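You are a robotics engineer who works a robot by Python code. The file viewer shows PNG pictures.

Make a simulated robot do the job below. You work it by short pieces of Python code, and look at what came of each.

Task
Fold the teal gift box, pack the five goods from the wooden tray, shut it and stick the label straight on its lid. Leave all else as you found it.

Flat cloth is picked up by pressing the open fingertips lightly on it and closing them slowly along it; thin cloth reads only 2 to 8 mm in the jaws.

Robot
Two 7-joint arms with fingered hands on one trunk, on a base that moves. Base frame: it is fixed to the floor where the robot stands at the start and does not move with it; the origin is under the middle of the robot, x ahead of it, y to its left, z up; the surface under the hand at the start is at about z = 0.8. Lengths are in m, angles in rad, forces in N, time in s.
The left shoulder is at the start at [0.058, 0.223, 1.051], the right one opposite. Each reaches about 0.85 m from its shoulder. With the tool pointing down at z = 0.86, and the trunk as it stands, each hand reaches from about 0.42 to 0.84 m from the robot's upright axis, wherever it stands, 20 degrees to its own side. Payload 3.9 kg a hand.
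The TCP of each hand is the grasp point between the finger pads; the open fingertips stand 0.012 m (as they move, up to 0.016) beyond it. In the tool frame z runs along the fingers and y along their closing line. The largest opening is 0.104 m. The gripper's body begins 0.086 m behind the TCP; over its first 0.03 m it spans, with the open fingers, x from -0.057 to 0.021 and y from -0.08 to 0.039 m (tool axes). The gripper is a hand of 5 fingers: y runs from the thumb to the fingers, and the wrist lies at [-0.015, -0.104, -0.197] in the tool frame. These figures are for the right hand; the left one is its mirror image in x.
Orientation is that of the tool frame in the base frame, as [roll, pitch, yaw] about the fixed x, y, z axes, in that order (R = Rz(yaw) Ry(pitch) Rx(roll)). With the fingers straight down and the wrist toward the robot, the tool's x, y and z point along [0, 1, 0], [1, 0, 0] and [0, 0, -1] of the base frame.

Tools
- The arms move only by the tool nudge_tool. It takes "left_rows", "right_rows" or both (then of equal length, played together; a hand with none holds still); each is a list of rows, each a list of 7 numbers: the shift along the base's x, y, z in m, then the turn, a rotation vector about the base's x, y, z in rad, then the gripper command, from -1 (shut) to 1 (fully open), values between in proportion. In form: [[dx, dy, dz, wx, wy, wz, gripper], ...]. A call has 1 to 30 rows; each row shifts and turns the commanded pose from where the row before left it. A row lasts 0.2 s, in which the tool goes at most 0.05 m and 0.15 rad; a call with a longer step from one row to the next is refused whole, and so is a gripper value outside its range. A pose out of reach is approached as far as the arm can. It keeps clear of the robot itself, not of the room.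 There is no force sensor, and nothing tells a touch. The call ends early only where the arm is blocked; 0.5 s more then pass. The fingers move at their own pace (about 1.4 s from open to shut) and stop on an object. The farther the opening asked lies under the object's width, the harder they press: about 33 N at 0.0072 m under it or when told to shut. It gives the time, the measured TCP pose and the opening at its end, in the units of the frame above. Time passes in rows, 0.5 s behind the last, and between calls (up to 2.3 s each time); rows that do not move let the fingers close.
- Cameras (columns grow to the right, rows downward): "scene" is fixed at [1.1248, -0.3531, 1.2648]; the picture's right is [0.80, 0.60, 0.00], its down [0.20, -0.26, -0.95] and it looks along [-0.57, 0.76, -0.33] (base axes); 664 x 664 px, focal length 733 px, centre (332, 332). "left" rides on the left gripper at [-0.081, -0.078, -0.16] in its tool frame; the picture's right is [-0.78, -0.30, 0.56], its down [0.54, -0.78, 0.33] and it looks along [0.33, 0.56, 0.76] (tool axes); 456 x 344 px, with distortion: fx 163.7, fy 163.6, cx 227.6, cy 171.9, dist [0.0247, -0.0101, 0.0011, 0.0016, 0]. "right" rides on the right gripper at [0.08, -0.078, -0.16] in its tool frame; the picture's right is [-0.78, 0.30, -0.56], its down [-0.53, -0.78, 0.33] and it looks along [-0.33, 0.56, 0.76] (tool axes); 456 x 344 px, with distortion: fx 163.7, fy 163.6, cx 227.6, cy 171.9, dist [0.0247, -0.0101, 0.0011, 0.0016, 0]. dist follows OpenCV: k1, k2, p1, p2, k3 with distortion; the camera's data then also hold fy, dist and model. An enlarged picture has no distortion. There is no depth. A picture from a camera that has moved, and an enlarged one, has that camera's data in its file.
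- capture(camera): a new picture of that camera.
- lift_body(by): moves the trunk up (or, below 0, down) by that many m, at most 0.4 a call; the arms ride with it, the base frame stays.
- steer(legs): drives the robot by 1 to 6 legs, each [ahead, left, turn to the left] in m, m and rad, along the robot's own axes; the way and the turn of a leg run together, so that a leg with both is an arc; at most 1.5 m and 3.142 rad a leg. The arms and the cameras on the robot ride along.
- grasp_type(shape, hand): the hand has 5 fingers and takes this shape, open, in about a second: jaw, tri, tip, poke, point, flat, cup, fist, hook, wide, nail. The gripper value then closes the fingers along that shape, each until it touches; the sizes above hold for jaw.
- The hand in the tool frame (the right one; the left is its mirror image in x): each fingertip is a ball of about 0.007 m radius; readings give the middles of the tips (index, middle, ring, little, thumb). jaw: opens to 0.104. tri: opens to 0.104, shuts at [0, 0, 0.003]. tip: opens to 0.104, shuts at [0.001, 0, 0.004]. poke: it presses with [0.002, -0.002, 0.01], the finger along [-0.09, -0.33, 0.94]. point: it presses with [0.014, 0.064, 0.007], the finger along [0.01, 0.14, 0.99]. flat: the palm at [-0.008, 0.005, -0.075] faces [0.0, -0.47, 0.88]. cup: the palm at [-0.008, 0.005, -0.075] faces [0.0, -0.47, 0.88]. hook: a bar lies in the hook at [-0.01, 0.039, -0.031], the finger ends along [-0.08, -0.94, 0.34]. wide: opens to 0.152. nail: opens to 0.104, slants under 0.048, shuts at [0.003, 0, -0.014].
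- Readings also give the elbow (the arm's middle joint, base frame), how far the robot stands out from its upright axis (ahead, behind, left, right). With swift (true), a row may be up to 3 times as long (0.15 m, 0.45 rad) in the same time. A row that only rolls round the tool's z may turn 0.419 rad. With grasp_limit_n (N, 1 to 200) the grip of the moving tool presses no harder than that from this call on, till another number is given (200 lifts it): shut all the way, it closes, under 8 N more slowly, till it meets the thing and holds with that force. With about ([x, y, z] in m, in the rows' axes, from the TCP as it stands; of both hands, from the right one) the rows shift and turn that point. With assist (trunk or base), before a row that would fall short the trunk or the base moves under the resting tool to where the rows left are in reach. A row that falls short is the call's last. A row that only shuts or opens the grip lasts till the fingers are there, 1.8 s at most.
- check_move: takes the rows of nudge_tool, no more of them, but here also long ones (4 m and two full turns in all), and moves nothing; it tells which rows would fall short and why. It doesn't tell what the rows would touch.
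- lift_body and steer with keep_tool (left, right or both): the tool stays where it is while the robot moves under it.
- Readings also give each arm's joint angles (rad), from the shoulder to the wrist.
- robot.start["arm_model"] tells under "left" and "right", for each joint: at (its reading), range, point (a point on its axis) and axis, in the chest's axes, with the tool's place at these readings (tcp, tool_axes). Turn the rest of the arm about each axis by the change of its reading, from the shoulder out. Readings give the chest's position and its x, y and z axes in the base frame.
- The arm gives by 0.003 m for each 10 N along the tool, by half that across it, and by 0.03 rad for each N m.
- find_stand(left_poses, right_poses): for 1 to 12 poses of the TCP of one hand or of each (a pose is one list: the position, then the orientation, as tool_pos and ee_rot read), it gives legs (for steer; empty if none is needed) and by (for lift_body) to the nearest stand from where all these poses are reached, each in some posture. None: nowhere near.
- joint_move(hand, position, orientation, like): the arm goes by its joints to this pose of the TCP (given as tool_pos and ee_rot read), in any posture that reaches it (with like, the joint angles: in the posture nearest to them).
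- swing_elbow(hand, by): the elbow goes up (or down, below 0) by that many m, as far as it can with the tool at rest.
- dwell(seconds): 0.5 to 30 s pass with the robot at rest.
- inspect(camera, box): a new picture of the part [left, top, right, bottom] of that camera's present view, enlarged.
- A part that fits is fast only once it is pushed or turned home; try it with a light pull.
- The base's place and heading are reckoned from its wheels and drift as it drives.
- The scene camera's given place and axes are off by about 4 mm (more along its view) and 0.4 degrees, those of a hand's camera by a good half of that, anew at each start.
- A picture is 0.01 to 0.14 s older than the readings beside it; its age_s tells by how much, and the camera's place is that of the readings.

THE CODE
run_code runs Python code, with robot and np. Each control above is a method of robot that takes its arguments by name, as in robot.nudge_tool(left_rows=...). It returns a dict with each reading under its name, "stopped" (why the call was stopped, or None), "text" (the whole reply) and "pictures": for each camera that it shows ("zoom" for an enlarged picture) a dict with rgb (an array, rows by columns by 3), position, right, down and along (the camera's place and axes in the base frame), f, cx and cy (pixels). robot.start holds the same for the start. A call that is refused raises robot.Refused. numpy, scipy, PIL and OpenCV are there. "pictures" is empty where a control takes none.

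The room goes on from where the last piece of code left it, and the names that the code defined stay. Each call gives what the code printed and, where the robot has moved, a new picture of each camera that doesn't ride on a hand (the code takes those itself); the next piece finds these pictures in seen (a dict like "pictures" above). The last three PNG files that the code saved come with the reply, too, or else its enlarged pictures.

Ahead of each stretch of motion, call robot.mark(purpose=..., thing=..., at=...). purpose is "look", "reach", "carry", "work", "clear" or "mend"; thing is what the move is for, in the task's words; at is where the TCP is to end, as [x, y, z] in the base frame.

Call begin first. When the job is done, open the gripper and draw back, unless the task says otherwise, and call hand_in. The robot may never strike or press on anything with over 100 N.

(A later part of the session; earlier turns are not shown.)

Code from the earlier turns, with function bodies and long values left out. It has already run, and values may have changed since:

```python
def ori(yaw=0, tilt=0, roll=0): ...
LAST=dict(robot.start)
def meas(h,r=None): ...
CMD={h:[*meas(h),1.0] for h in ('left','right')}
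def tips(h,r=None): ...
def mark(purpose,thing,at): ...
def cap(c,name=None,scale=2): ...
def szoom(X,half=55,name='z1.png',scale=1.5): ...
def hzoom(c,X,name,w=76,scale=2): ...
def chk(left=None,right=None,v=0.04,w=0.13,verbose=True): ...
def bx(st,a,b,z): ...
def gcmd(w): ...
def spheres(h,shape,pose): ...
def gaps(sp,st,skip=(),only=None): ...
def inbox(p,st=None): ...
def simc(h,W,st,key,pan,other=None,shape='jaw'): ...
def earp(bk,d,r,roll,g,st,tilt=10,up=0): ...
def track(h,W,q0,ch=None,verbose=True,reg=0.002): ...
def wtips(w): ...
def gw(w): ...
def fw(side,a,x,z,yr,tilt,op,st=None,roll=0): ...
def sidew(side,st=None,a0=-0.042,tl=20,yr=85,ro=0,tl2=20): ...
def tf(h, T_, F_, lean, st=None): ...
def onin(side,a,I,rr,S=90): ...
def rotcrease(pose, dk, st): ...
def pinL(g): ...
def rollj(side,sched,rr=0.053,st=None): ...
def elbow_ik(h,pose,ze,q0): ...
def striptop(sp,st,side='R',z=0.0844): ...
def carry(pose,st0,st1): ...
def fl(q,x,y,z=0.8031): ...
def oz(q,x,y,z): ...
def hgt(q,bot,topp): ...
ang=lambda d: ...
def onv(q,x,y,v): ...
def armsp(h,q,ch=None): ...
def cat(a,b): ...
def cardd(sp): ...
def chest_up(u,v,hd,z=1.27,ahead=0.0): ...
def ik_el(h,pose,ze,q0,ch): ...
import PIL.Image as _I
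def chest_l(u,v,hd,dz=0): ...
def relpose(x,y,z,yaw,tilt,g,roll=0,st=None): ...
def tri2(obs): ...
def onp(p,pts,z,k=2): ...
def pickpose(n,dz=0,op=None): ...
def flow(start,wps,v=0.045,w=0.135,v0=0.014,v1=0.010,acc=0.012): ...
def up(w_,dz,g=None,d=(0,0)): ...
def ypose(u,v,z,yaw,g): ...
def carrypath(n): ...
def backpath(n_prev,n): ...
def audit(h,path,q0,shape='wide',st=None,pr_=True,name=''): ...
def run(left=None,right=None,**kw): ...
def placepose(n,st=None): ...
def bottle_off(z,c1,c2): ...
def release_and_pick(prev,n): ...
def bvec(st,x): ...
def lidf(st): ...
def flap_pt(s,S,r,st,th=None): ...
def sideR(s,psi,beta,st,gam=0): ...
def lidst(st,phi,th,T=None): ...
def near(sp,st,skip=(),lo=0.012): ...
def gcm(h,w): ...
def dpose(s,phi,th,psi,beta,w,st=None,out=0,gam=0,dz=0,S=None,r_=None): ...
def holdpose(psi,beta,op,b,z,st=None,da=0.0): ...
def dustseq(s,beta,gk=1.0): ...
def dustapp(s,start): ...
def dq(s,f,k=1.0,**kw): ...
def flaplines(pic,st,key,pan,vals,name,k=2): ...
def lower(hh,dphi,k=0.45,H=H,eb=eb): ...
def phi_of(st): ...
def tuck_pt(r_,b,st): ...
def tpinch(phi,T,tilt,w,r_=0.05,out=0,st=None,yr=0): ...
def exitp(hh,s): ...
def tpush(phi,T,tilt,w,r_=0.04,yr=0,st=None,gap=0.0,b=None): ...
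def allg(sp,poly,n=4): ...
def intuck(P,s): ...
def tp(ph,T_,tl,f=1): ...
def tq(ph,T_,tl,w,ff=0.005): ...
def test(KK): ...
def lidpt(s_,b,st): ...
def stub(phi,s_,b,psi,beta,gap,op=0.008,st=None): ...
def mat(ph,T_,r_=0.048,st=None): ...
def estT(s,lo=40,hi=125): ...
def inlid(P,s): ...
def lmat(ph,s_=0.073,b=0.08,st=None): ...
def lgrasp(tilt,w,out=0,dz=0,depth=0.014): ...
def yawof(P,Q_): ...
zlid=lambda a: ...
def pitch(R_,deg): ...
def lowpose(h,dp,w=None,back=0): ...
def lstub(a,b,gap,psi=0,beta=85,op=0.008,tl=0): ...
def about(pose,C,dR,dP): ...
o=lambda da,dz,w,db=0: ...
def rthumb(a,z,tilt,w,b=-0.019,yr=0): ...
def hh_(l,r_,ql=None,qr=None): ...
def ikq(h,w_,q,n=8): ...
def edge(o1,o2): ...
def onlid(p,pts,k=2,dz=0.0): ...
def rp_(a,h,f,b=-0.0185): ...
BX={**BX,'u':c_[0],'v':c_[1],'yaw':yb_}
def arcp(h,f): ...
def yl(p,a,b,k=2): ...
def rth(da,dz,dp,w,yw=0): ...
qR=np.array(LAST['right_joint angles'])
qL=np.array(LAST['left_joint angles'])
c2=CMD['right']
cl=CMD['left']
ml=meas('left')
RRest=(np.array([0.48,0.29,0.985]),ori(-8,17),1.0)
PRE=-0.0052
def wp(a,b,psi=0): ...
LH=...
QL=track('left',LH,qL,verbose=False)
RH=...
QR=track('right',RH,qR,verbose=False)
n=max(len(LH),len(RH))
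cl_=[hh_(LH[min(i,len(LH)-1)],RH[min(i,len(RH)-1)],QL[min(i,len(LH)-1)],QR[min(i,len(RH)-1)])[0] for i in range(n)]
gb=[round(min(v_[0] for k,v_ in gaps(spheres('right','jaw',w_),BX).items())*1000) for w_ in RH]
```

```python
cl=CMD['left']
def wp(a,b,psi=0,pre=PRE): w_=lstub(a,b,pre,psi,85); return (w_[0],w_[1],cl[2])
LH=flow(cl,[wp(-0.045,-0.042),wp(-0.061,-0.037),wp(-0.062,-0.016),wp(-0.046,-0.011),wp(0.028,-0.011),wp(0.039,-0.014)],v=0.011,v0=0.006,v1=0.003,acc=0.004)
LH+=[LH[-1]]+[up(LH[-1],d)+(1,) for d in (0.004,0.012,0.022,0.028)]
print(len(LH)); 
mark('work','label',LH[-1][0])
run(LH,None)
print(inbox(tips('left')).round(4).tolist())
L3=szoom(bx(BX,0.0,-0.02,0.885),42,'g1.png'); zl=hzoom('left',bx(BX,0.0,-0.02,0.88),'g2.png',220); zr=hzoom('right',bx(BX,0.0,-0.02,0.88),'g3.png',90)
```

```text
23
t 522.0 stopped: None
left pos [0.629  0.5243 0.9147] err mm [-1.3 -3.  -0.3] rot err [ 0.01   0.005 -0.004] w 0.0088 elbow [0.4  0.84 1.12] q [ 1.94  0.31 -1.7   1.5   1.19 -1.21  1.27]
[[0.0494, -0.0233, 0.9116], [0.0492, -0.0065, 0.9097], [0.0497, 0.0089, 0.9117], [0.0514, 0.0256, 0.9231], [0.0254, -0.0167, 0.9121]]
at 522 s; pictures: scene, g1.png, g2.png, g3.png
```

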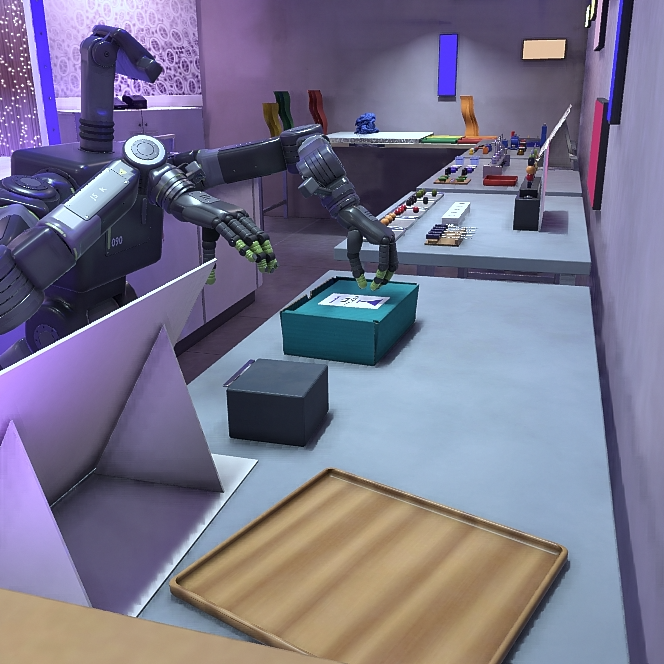

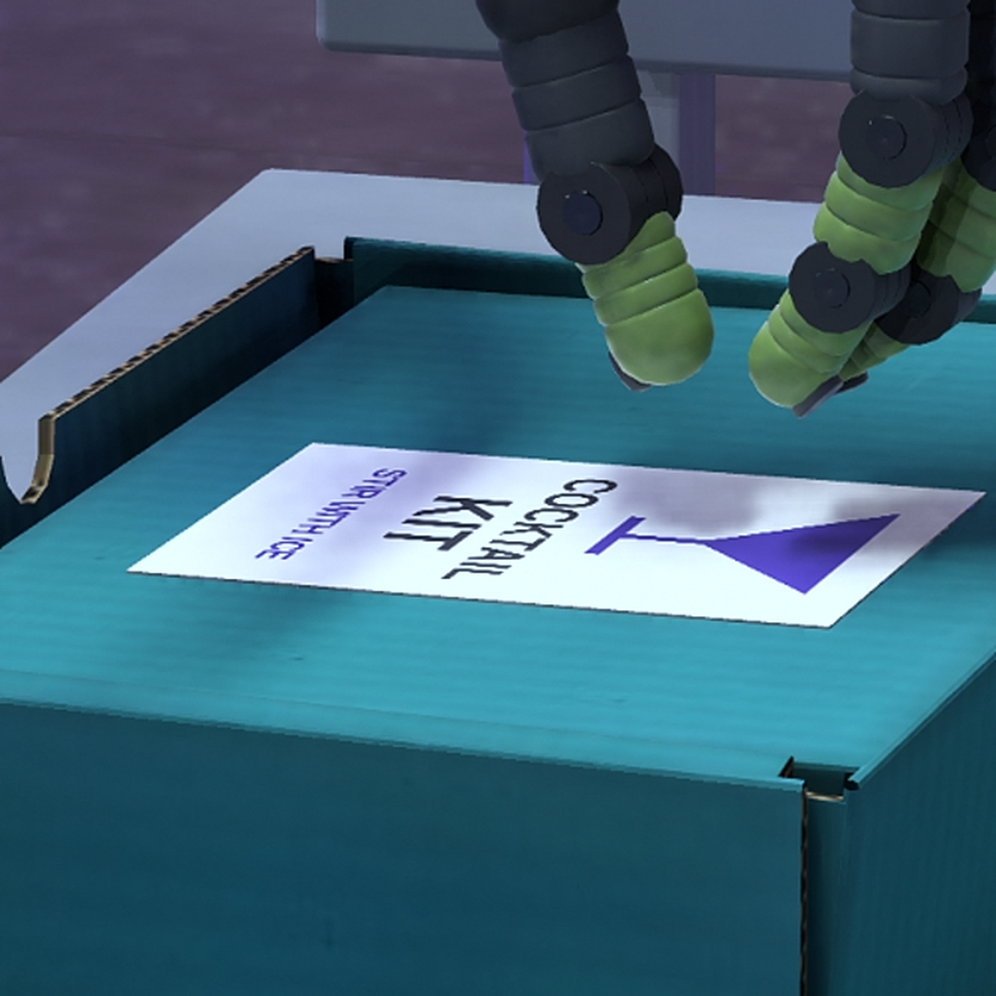

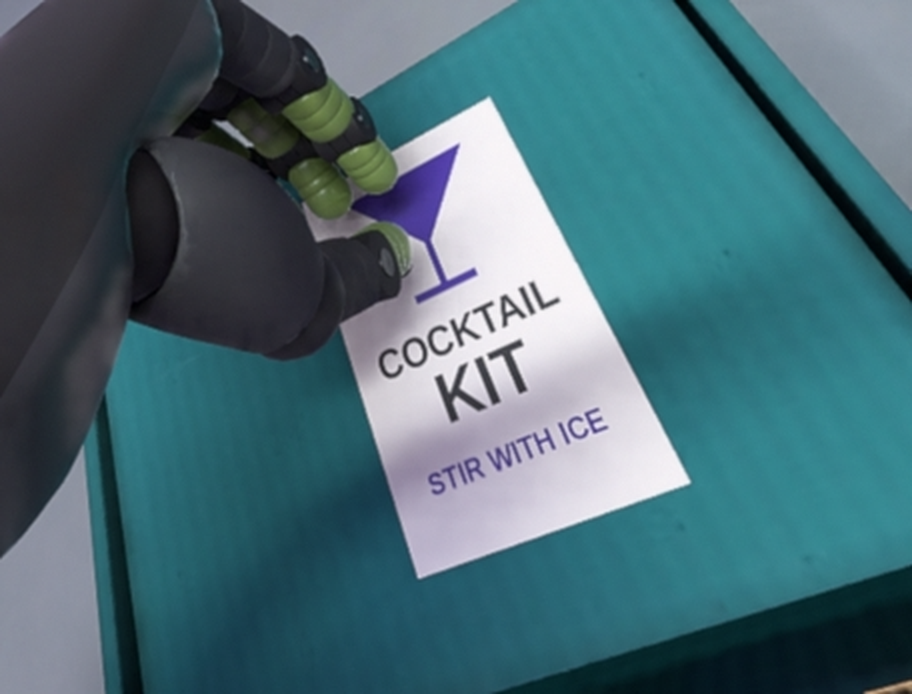

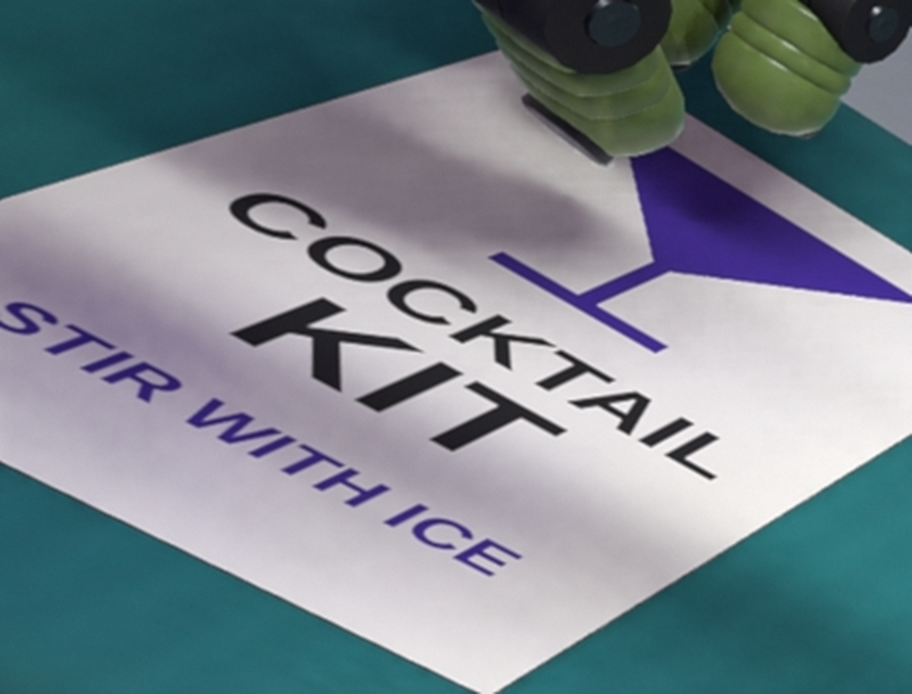

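```python
B1_=szoom(bx(BX,0.0,-0.03,0.85),66,'g1.png'); pl=cap('left'); _I.fromarray(pl['rgb']).resize((912,688),_I.LANCZOS).save('g2.png')
print('side wall corner',inbox(onp(L3,[(803,782)],0.8825,1.5)).tolist(),'hinge corner',inbox(onp(L3,[(858,783)],0.881,1.5)).tolist(),'lid FL',inbox(onp(L3,[(387,285)],0.8767,1.5)).tolist(),'wall L',inbox(onp(L3,[(347,238),(312,247)],0.882,1.5)).tolist())
print('label',inbox(onlid(L3,[(985,492),(831,627),(127,571),(312,443)],1.5,0.0004)).tolist())
```

```text
side wall corner [[0.0874, -0.1326, 0.8825]] hinge corner [[0.0933, -0.1259, 0.881]] lid FL [[-0.071, 0.1178, 0.8767]] wall L [[-0.0816, 0.1261, 0.882], [-0.085, 0.1182, 0.882]]
label [[0.0669, 0.0201, 0.881], [0.0667, -0.0568, 0.881], [-0.0454, -0.0608, 0.8785], [-0.0449, 0.0156, 0.8785]]
at 522 s; pictures: g1.png, g2.png
```

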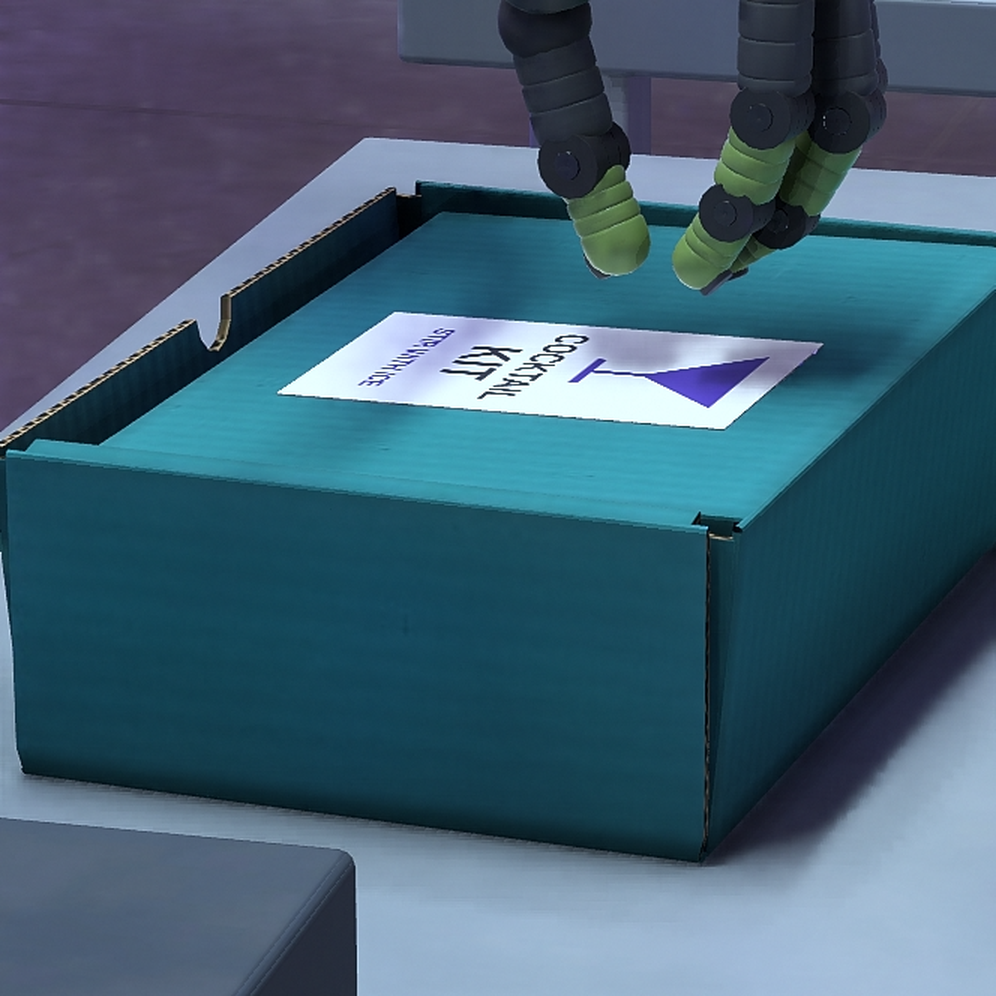

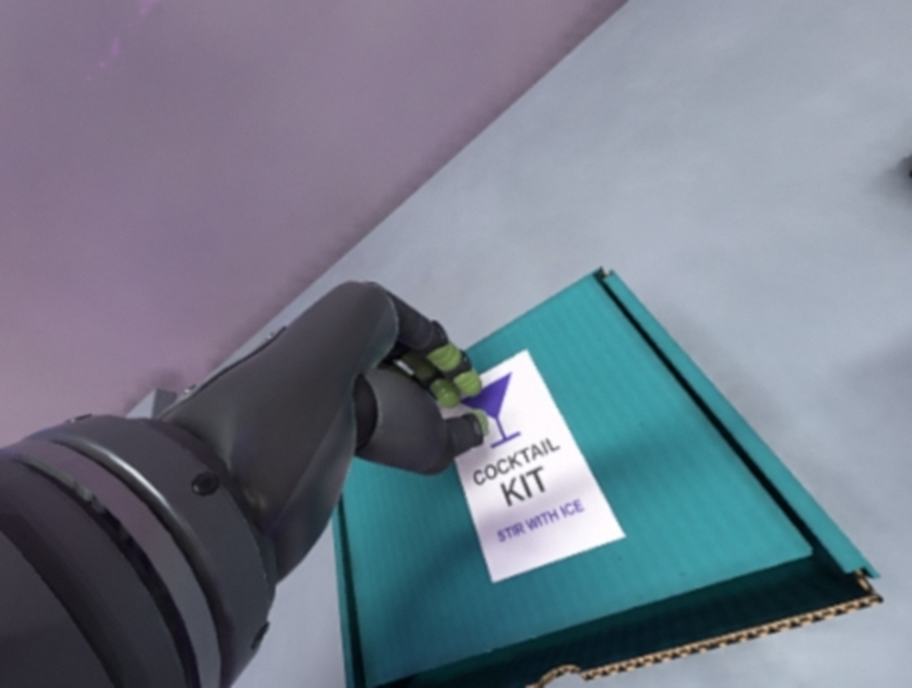

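```python
cl=CMD['left']
a0_=wp(0.051,-0.011,pre=0.006); a1_=wp(0.051,-0.011,pre=-0.007); a2_=wp(0.0,-0.013,pre=-0.007)
LH=flow(cl,[a0_,a1_],v=0.012,v0=0.008,v1=0.003,acc=0.004)+flow(a1_,[a2_],v=0.010,v0=0.004,v1=0.004,acc=0.003)
mark('mend','lid of the teal gift box',a2_[0])
run(LH,None)
print(inbox(tips('left')).round(4).tolist())
L3=szoom(bx(BX,0.0,-0.03,0.86),62,'g1.png')
```

```text
t 524.5 stopped: None
left pos [0.5945 0.5298 0.8921] err mm [ 3.  -1.6  7.8] rot err [ 0.005 -0.015 -0.003] w 0.0093 elbow [0.4  0.86 1.11] q [ 1.94  0.37 -1.71  1.69  1.12 -1.25  1.42]
[[0.0129, -0.0208, 0.89], [0.0146, -0.0037, 0.8875], [0.0149, 0.0117, 0.8893], [0.0164, 0.0284, 0.9007], [-0.0094, -0.0139, 0.8893]]
at 524 s; pictures: scene, g1.png
```

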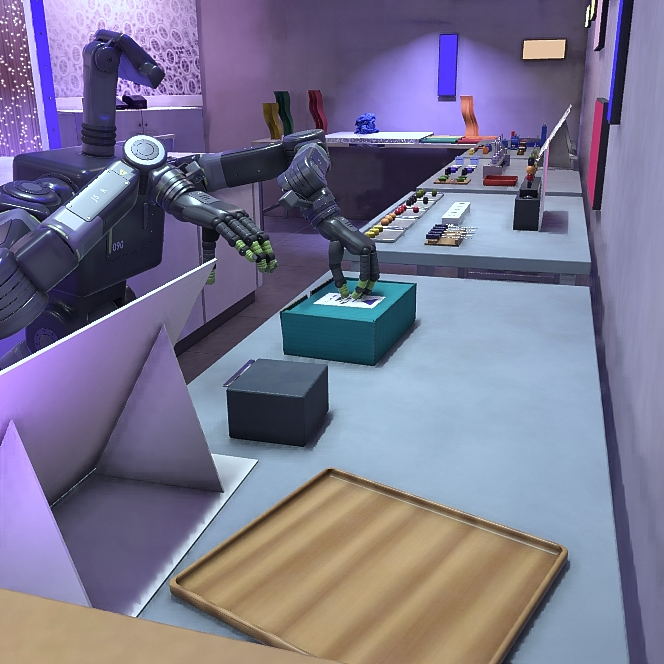

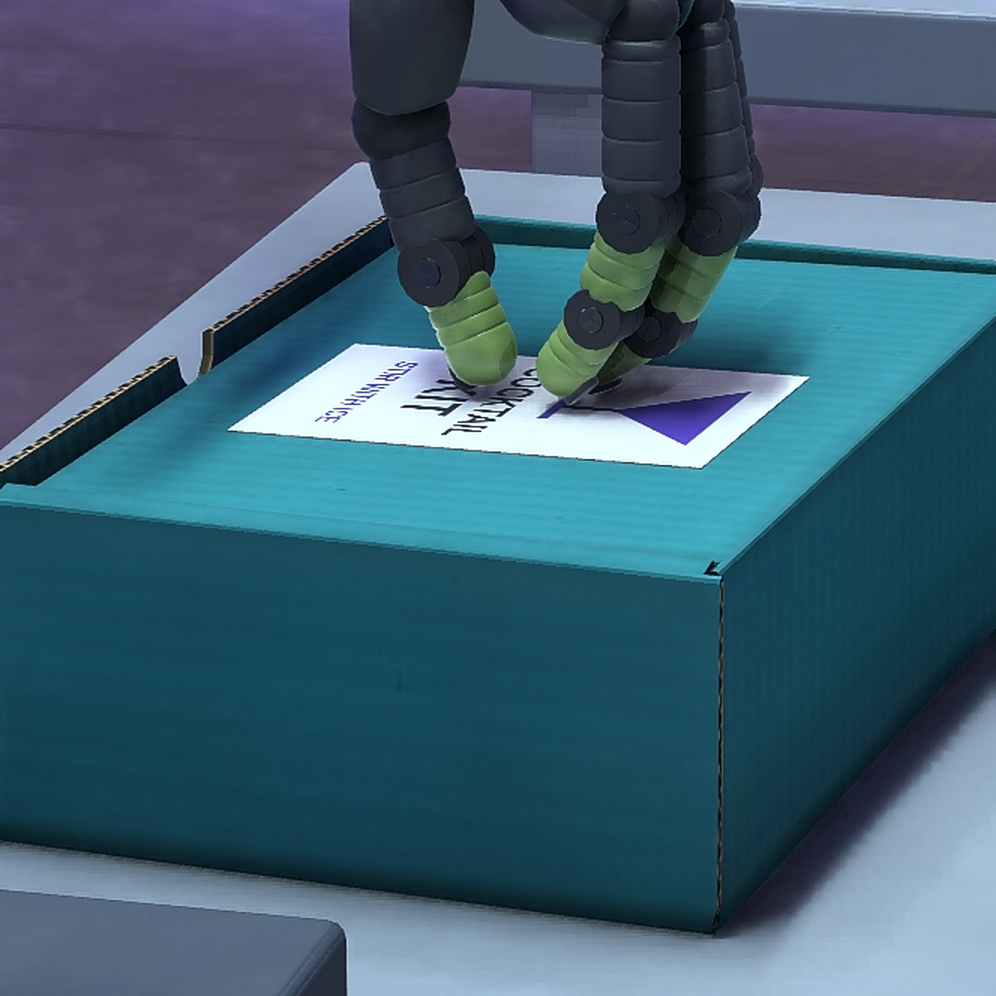

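```python
cl=CMD['left']
L1_=(cl[0]+[-0.012,0.035,0.065],cl[1],gw(0.05))
LH=flow(cl,[up(cl,0.016),L1_],v=0.02,v0=0.004,v1=0.012,acc=0.005)
mark('clear','teal gift box',L1_[0])
run(LH,None)
L3=szoom(bx(BX,0.0,0.0,0.86),70,'g1.png'); zl=hzoom('left',bx(BX,0.0,-0.03,0.88),'g2.png',230); zr=hzoom('right',bx(BX,-0.02,0.0,0.86),'g3.png',200)
```

```text
t 526.1 stopped: None
left pos [0.5796 0.5627 0.9498] err mm [ 0.1 -3.7  0.5] rot err [ 0.005  0.002 -0.003] w 0.0476 elbow [0.38 0.89 1.14] q [ 2.03  0.47 -1.64  1.76  1.24 -1.32  1.34]
at 526 s; pictures: scene, g1.png, g2.png, g3.png
```

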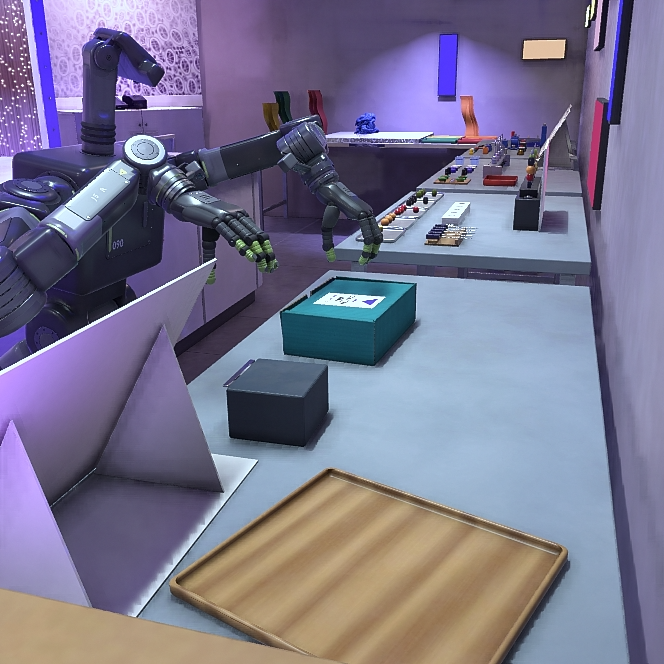

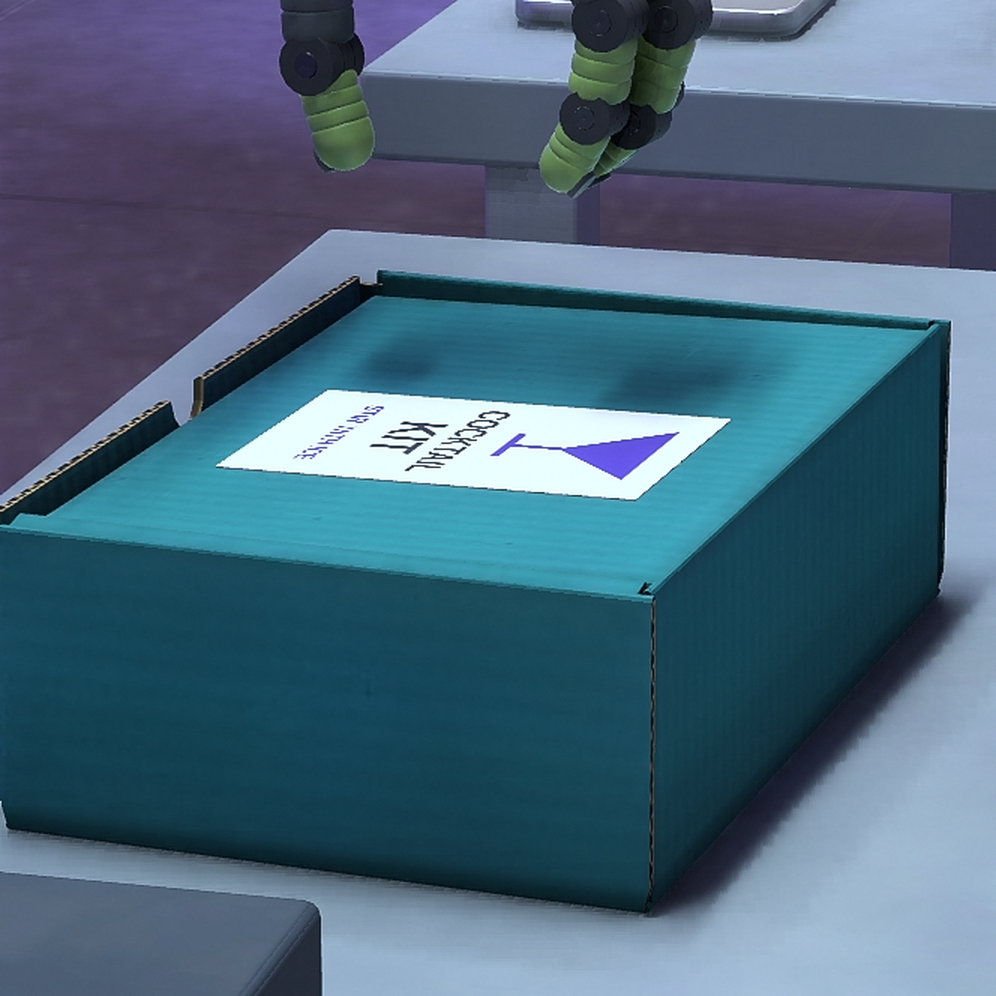

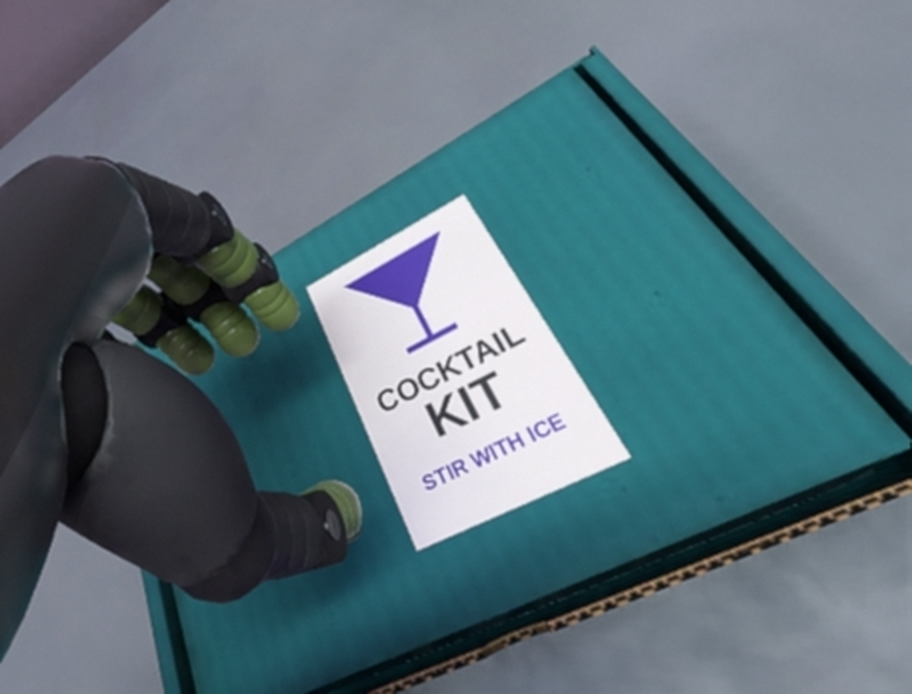

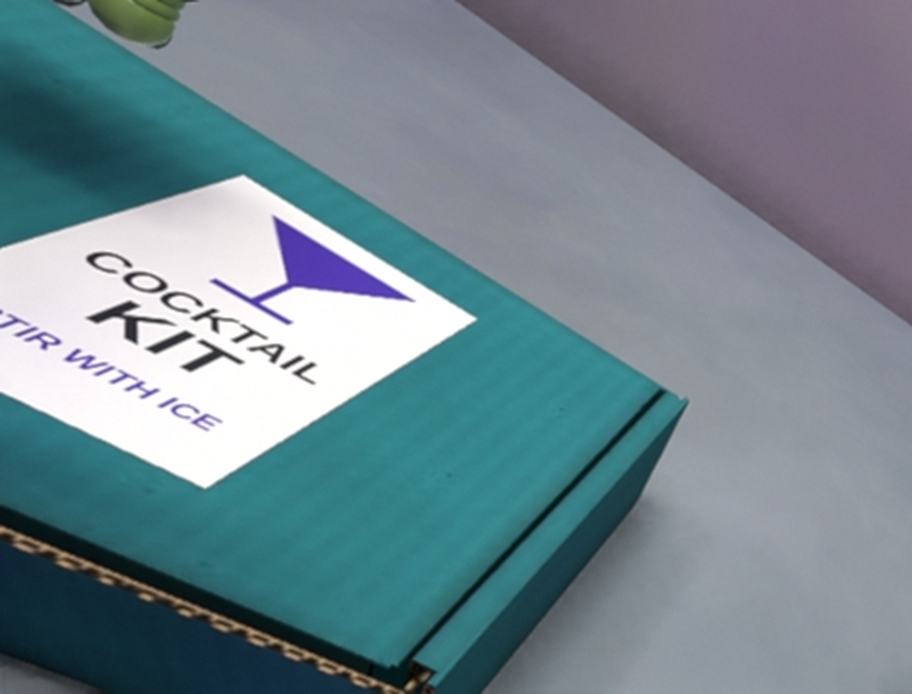

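```python
Lb=inbox(onlid(zl,[(306,287),(466,195),(631,457),(417,550)],dz=0.0004)); Ld=inbox(onlid(zl,[(574,67),(910,444),(275,253),(315,692)]))
def a_(P,Q_): d=Q_-P; return float(np.degrees(np.arctan2(d[1],d[0])))
ly_=np.mean([a_(Lb[3],Lb[0]),a_(Lb[2],Lb[1]),a_(Lb[1],Lb[0])-90,a_(Lb[2],Lb[3])-90]); dy_=np.mean([a_(Ld[1],Ld[0]),a_(Ld[1],Ld[3])-90,a_(Ld[0],Ld[2])-90]); c=Lb.mean(0)
print('skew %.2f deg'%(ly_-dy_),'centre from right lid edge %.4f (card 0.0995)'%(c[1]-(Ld[0,1]+Ld[1,1])/2),'from lid middle along depth %.4f'%(c[0]-(Ld[0,0]+Ld[1,0])/2),Lb[:,:2].tolist())
cl=CMD['left']; qL=np.array(LAST['left_joint angles'])
LRest=(np.array([0.48,0.79,1.0]),ori(0,12),1.0)
LH=flow(cl,[(np.array([0.545,0.65,0.985]),ori(-3,6),gw(0.10)),LRest],v=0.04,v0=0.012,v1=0.008,acc=0.008)
audit('left',LH,qL,'wide',name='L')
if chk(LH,[(CMD['right'][0],CMD['right'][1],1.0,1)],0.049,0.148):
    mark('clear','teal gift box',LRest[0]); run(LH,None)
    L3=szoom(bx(BX,-0.01,0.0,0.86),76,'g1.png')
    _I.fromarray(robot.start['pictures']['scene']['rgb']).save('g2.png')
```

```text
skew -0.73 deg centre from right lid edge 0.0989 (card 0.0995) from lid middle along depth 0.0006 [[0.0593, 0.0151], [0.0573, -0.0612], [-0.0551, -0.0592], [-0.0542, 0.0161]]
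L 10 rows err 0.000 dq 0.12 [ 2.22  1.27 -1.61  2.36  1.19 -1.4   1.16] elb [0.2  1.07 1.11] {}
10 rows; every row is in reach
t 528.7 stopped: None
left pos [0.4797 0.7903 1.0001] err mm [-0.3  0.3  0.1] rot err [-0.001  0.004 -0.003] w 0.142 elbow [0.21 1.07 1.11] q [ 2.21  1.25 -1.6   2.36  1.2  -1.42  1.17]
at 529 s; pictures: scene, g1.png, g2.png
```

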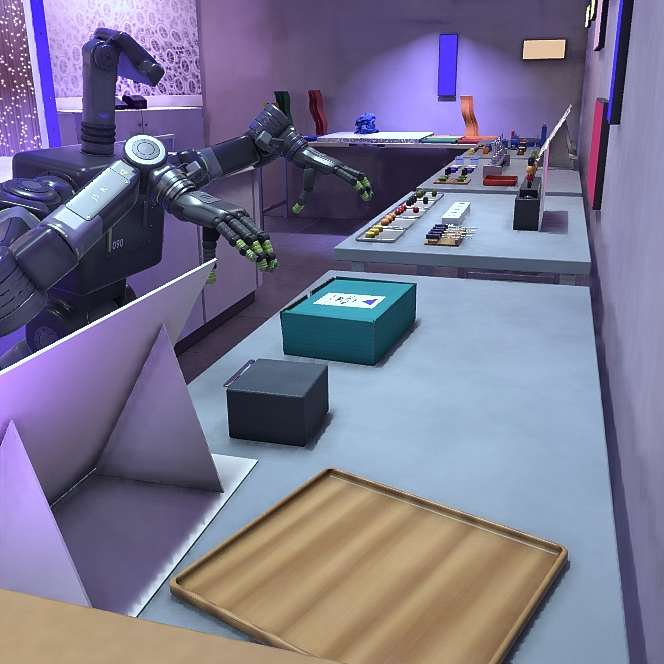

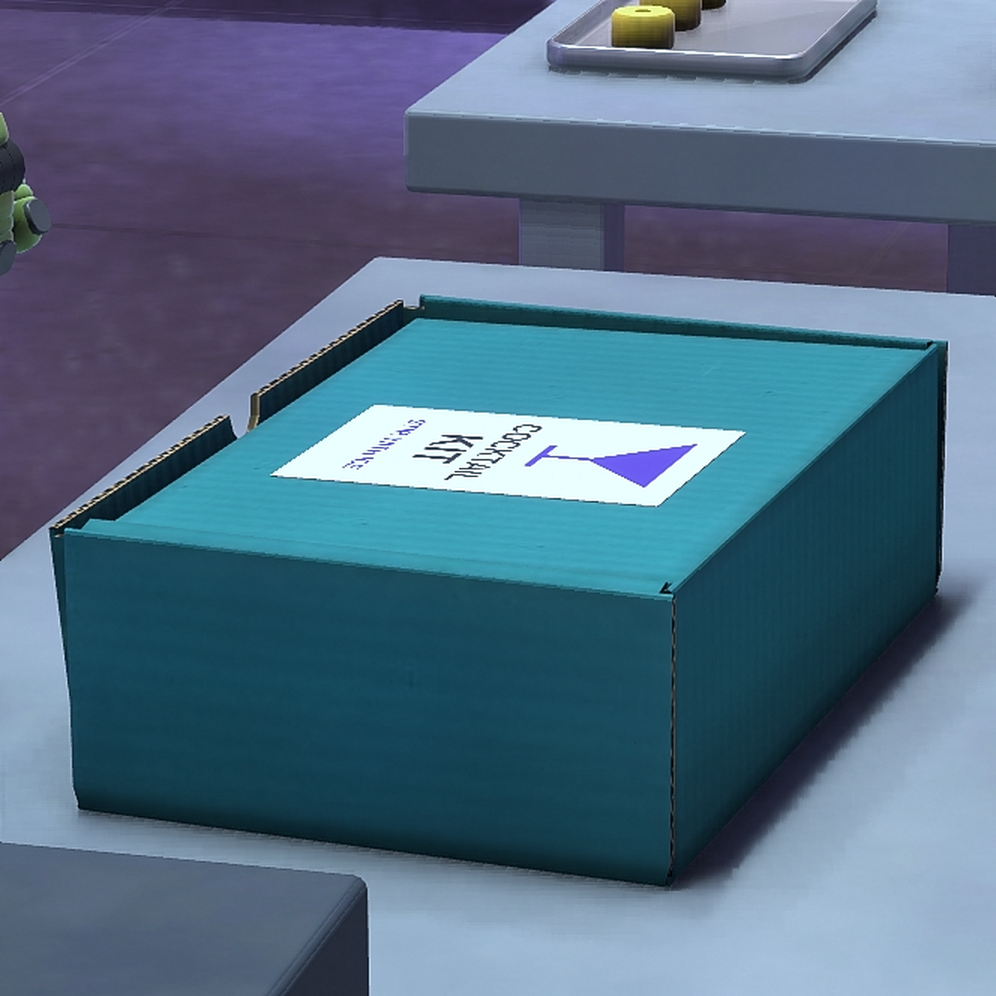

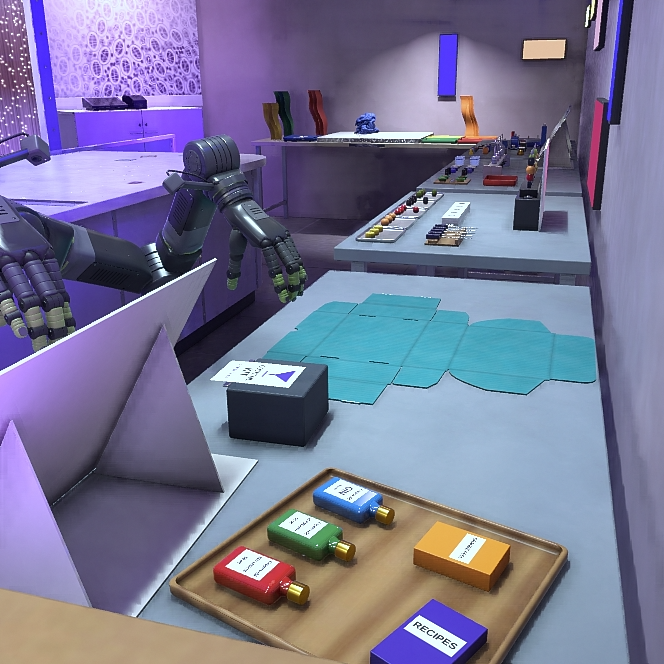

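Request:
hand_in()

```text
Handed in.
```

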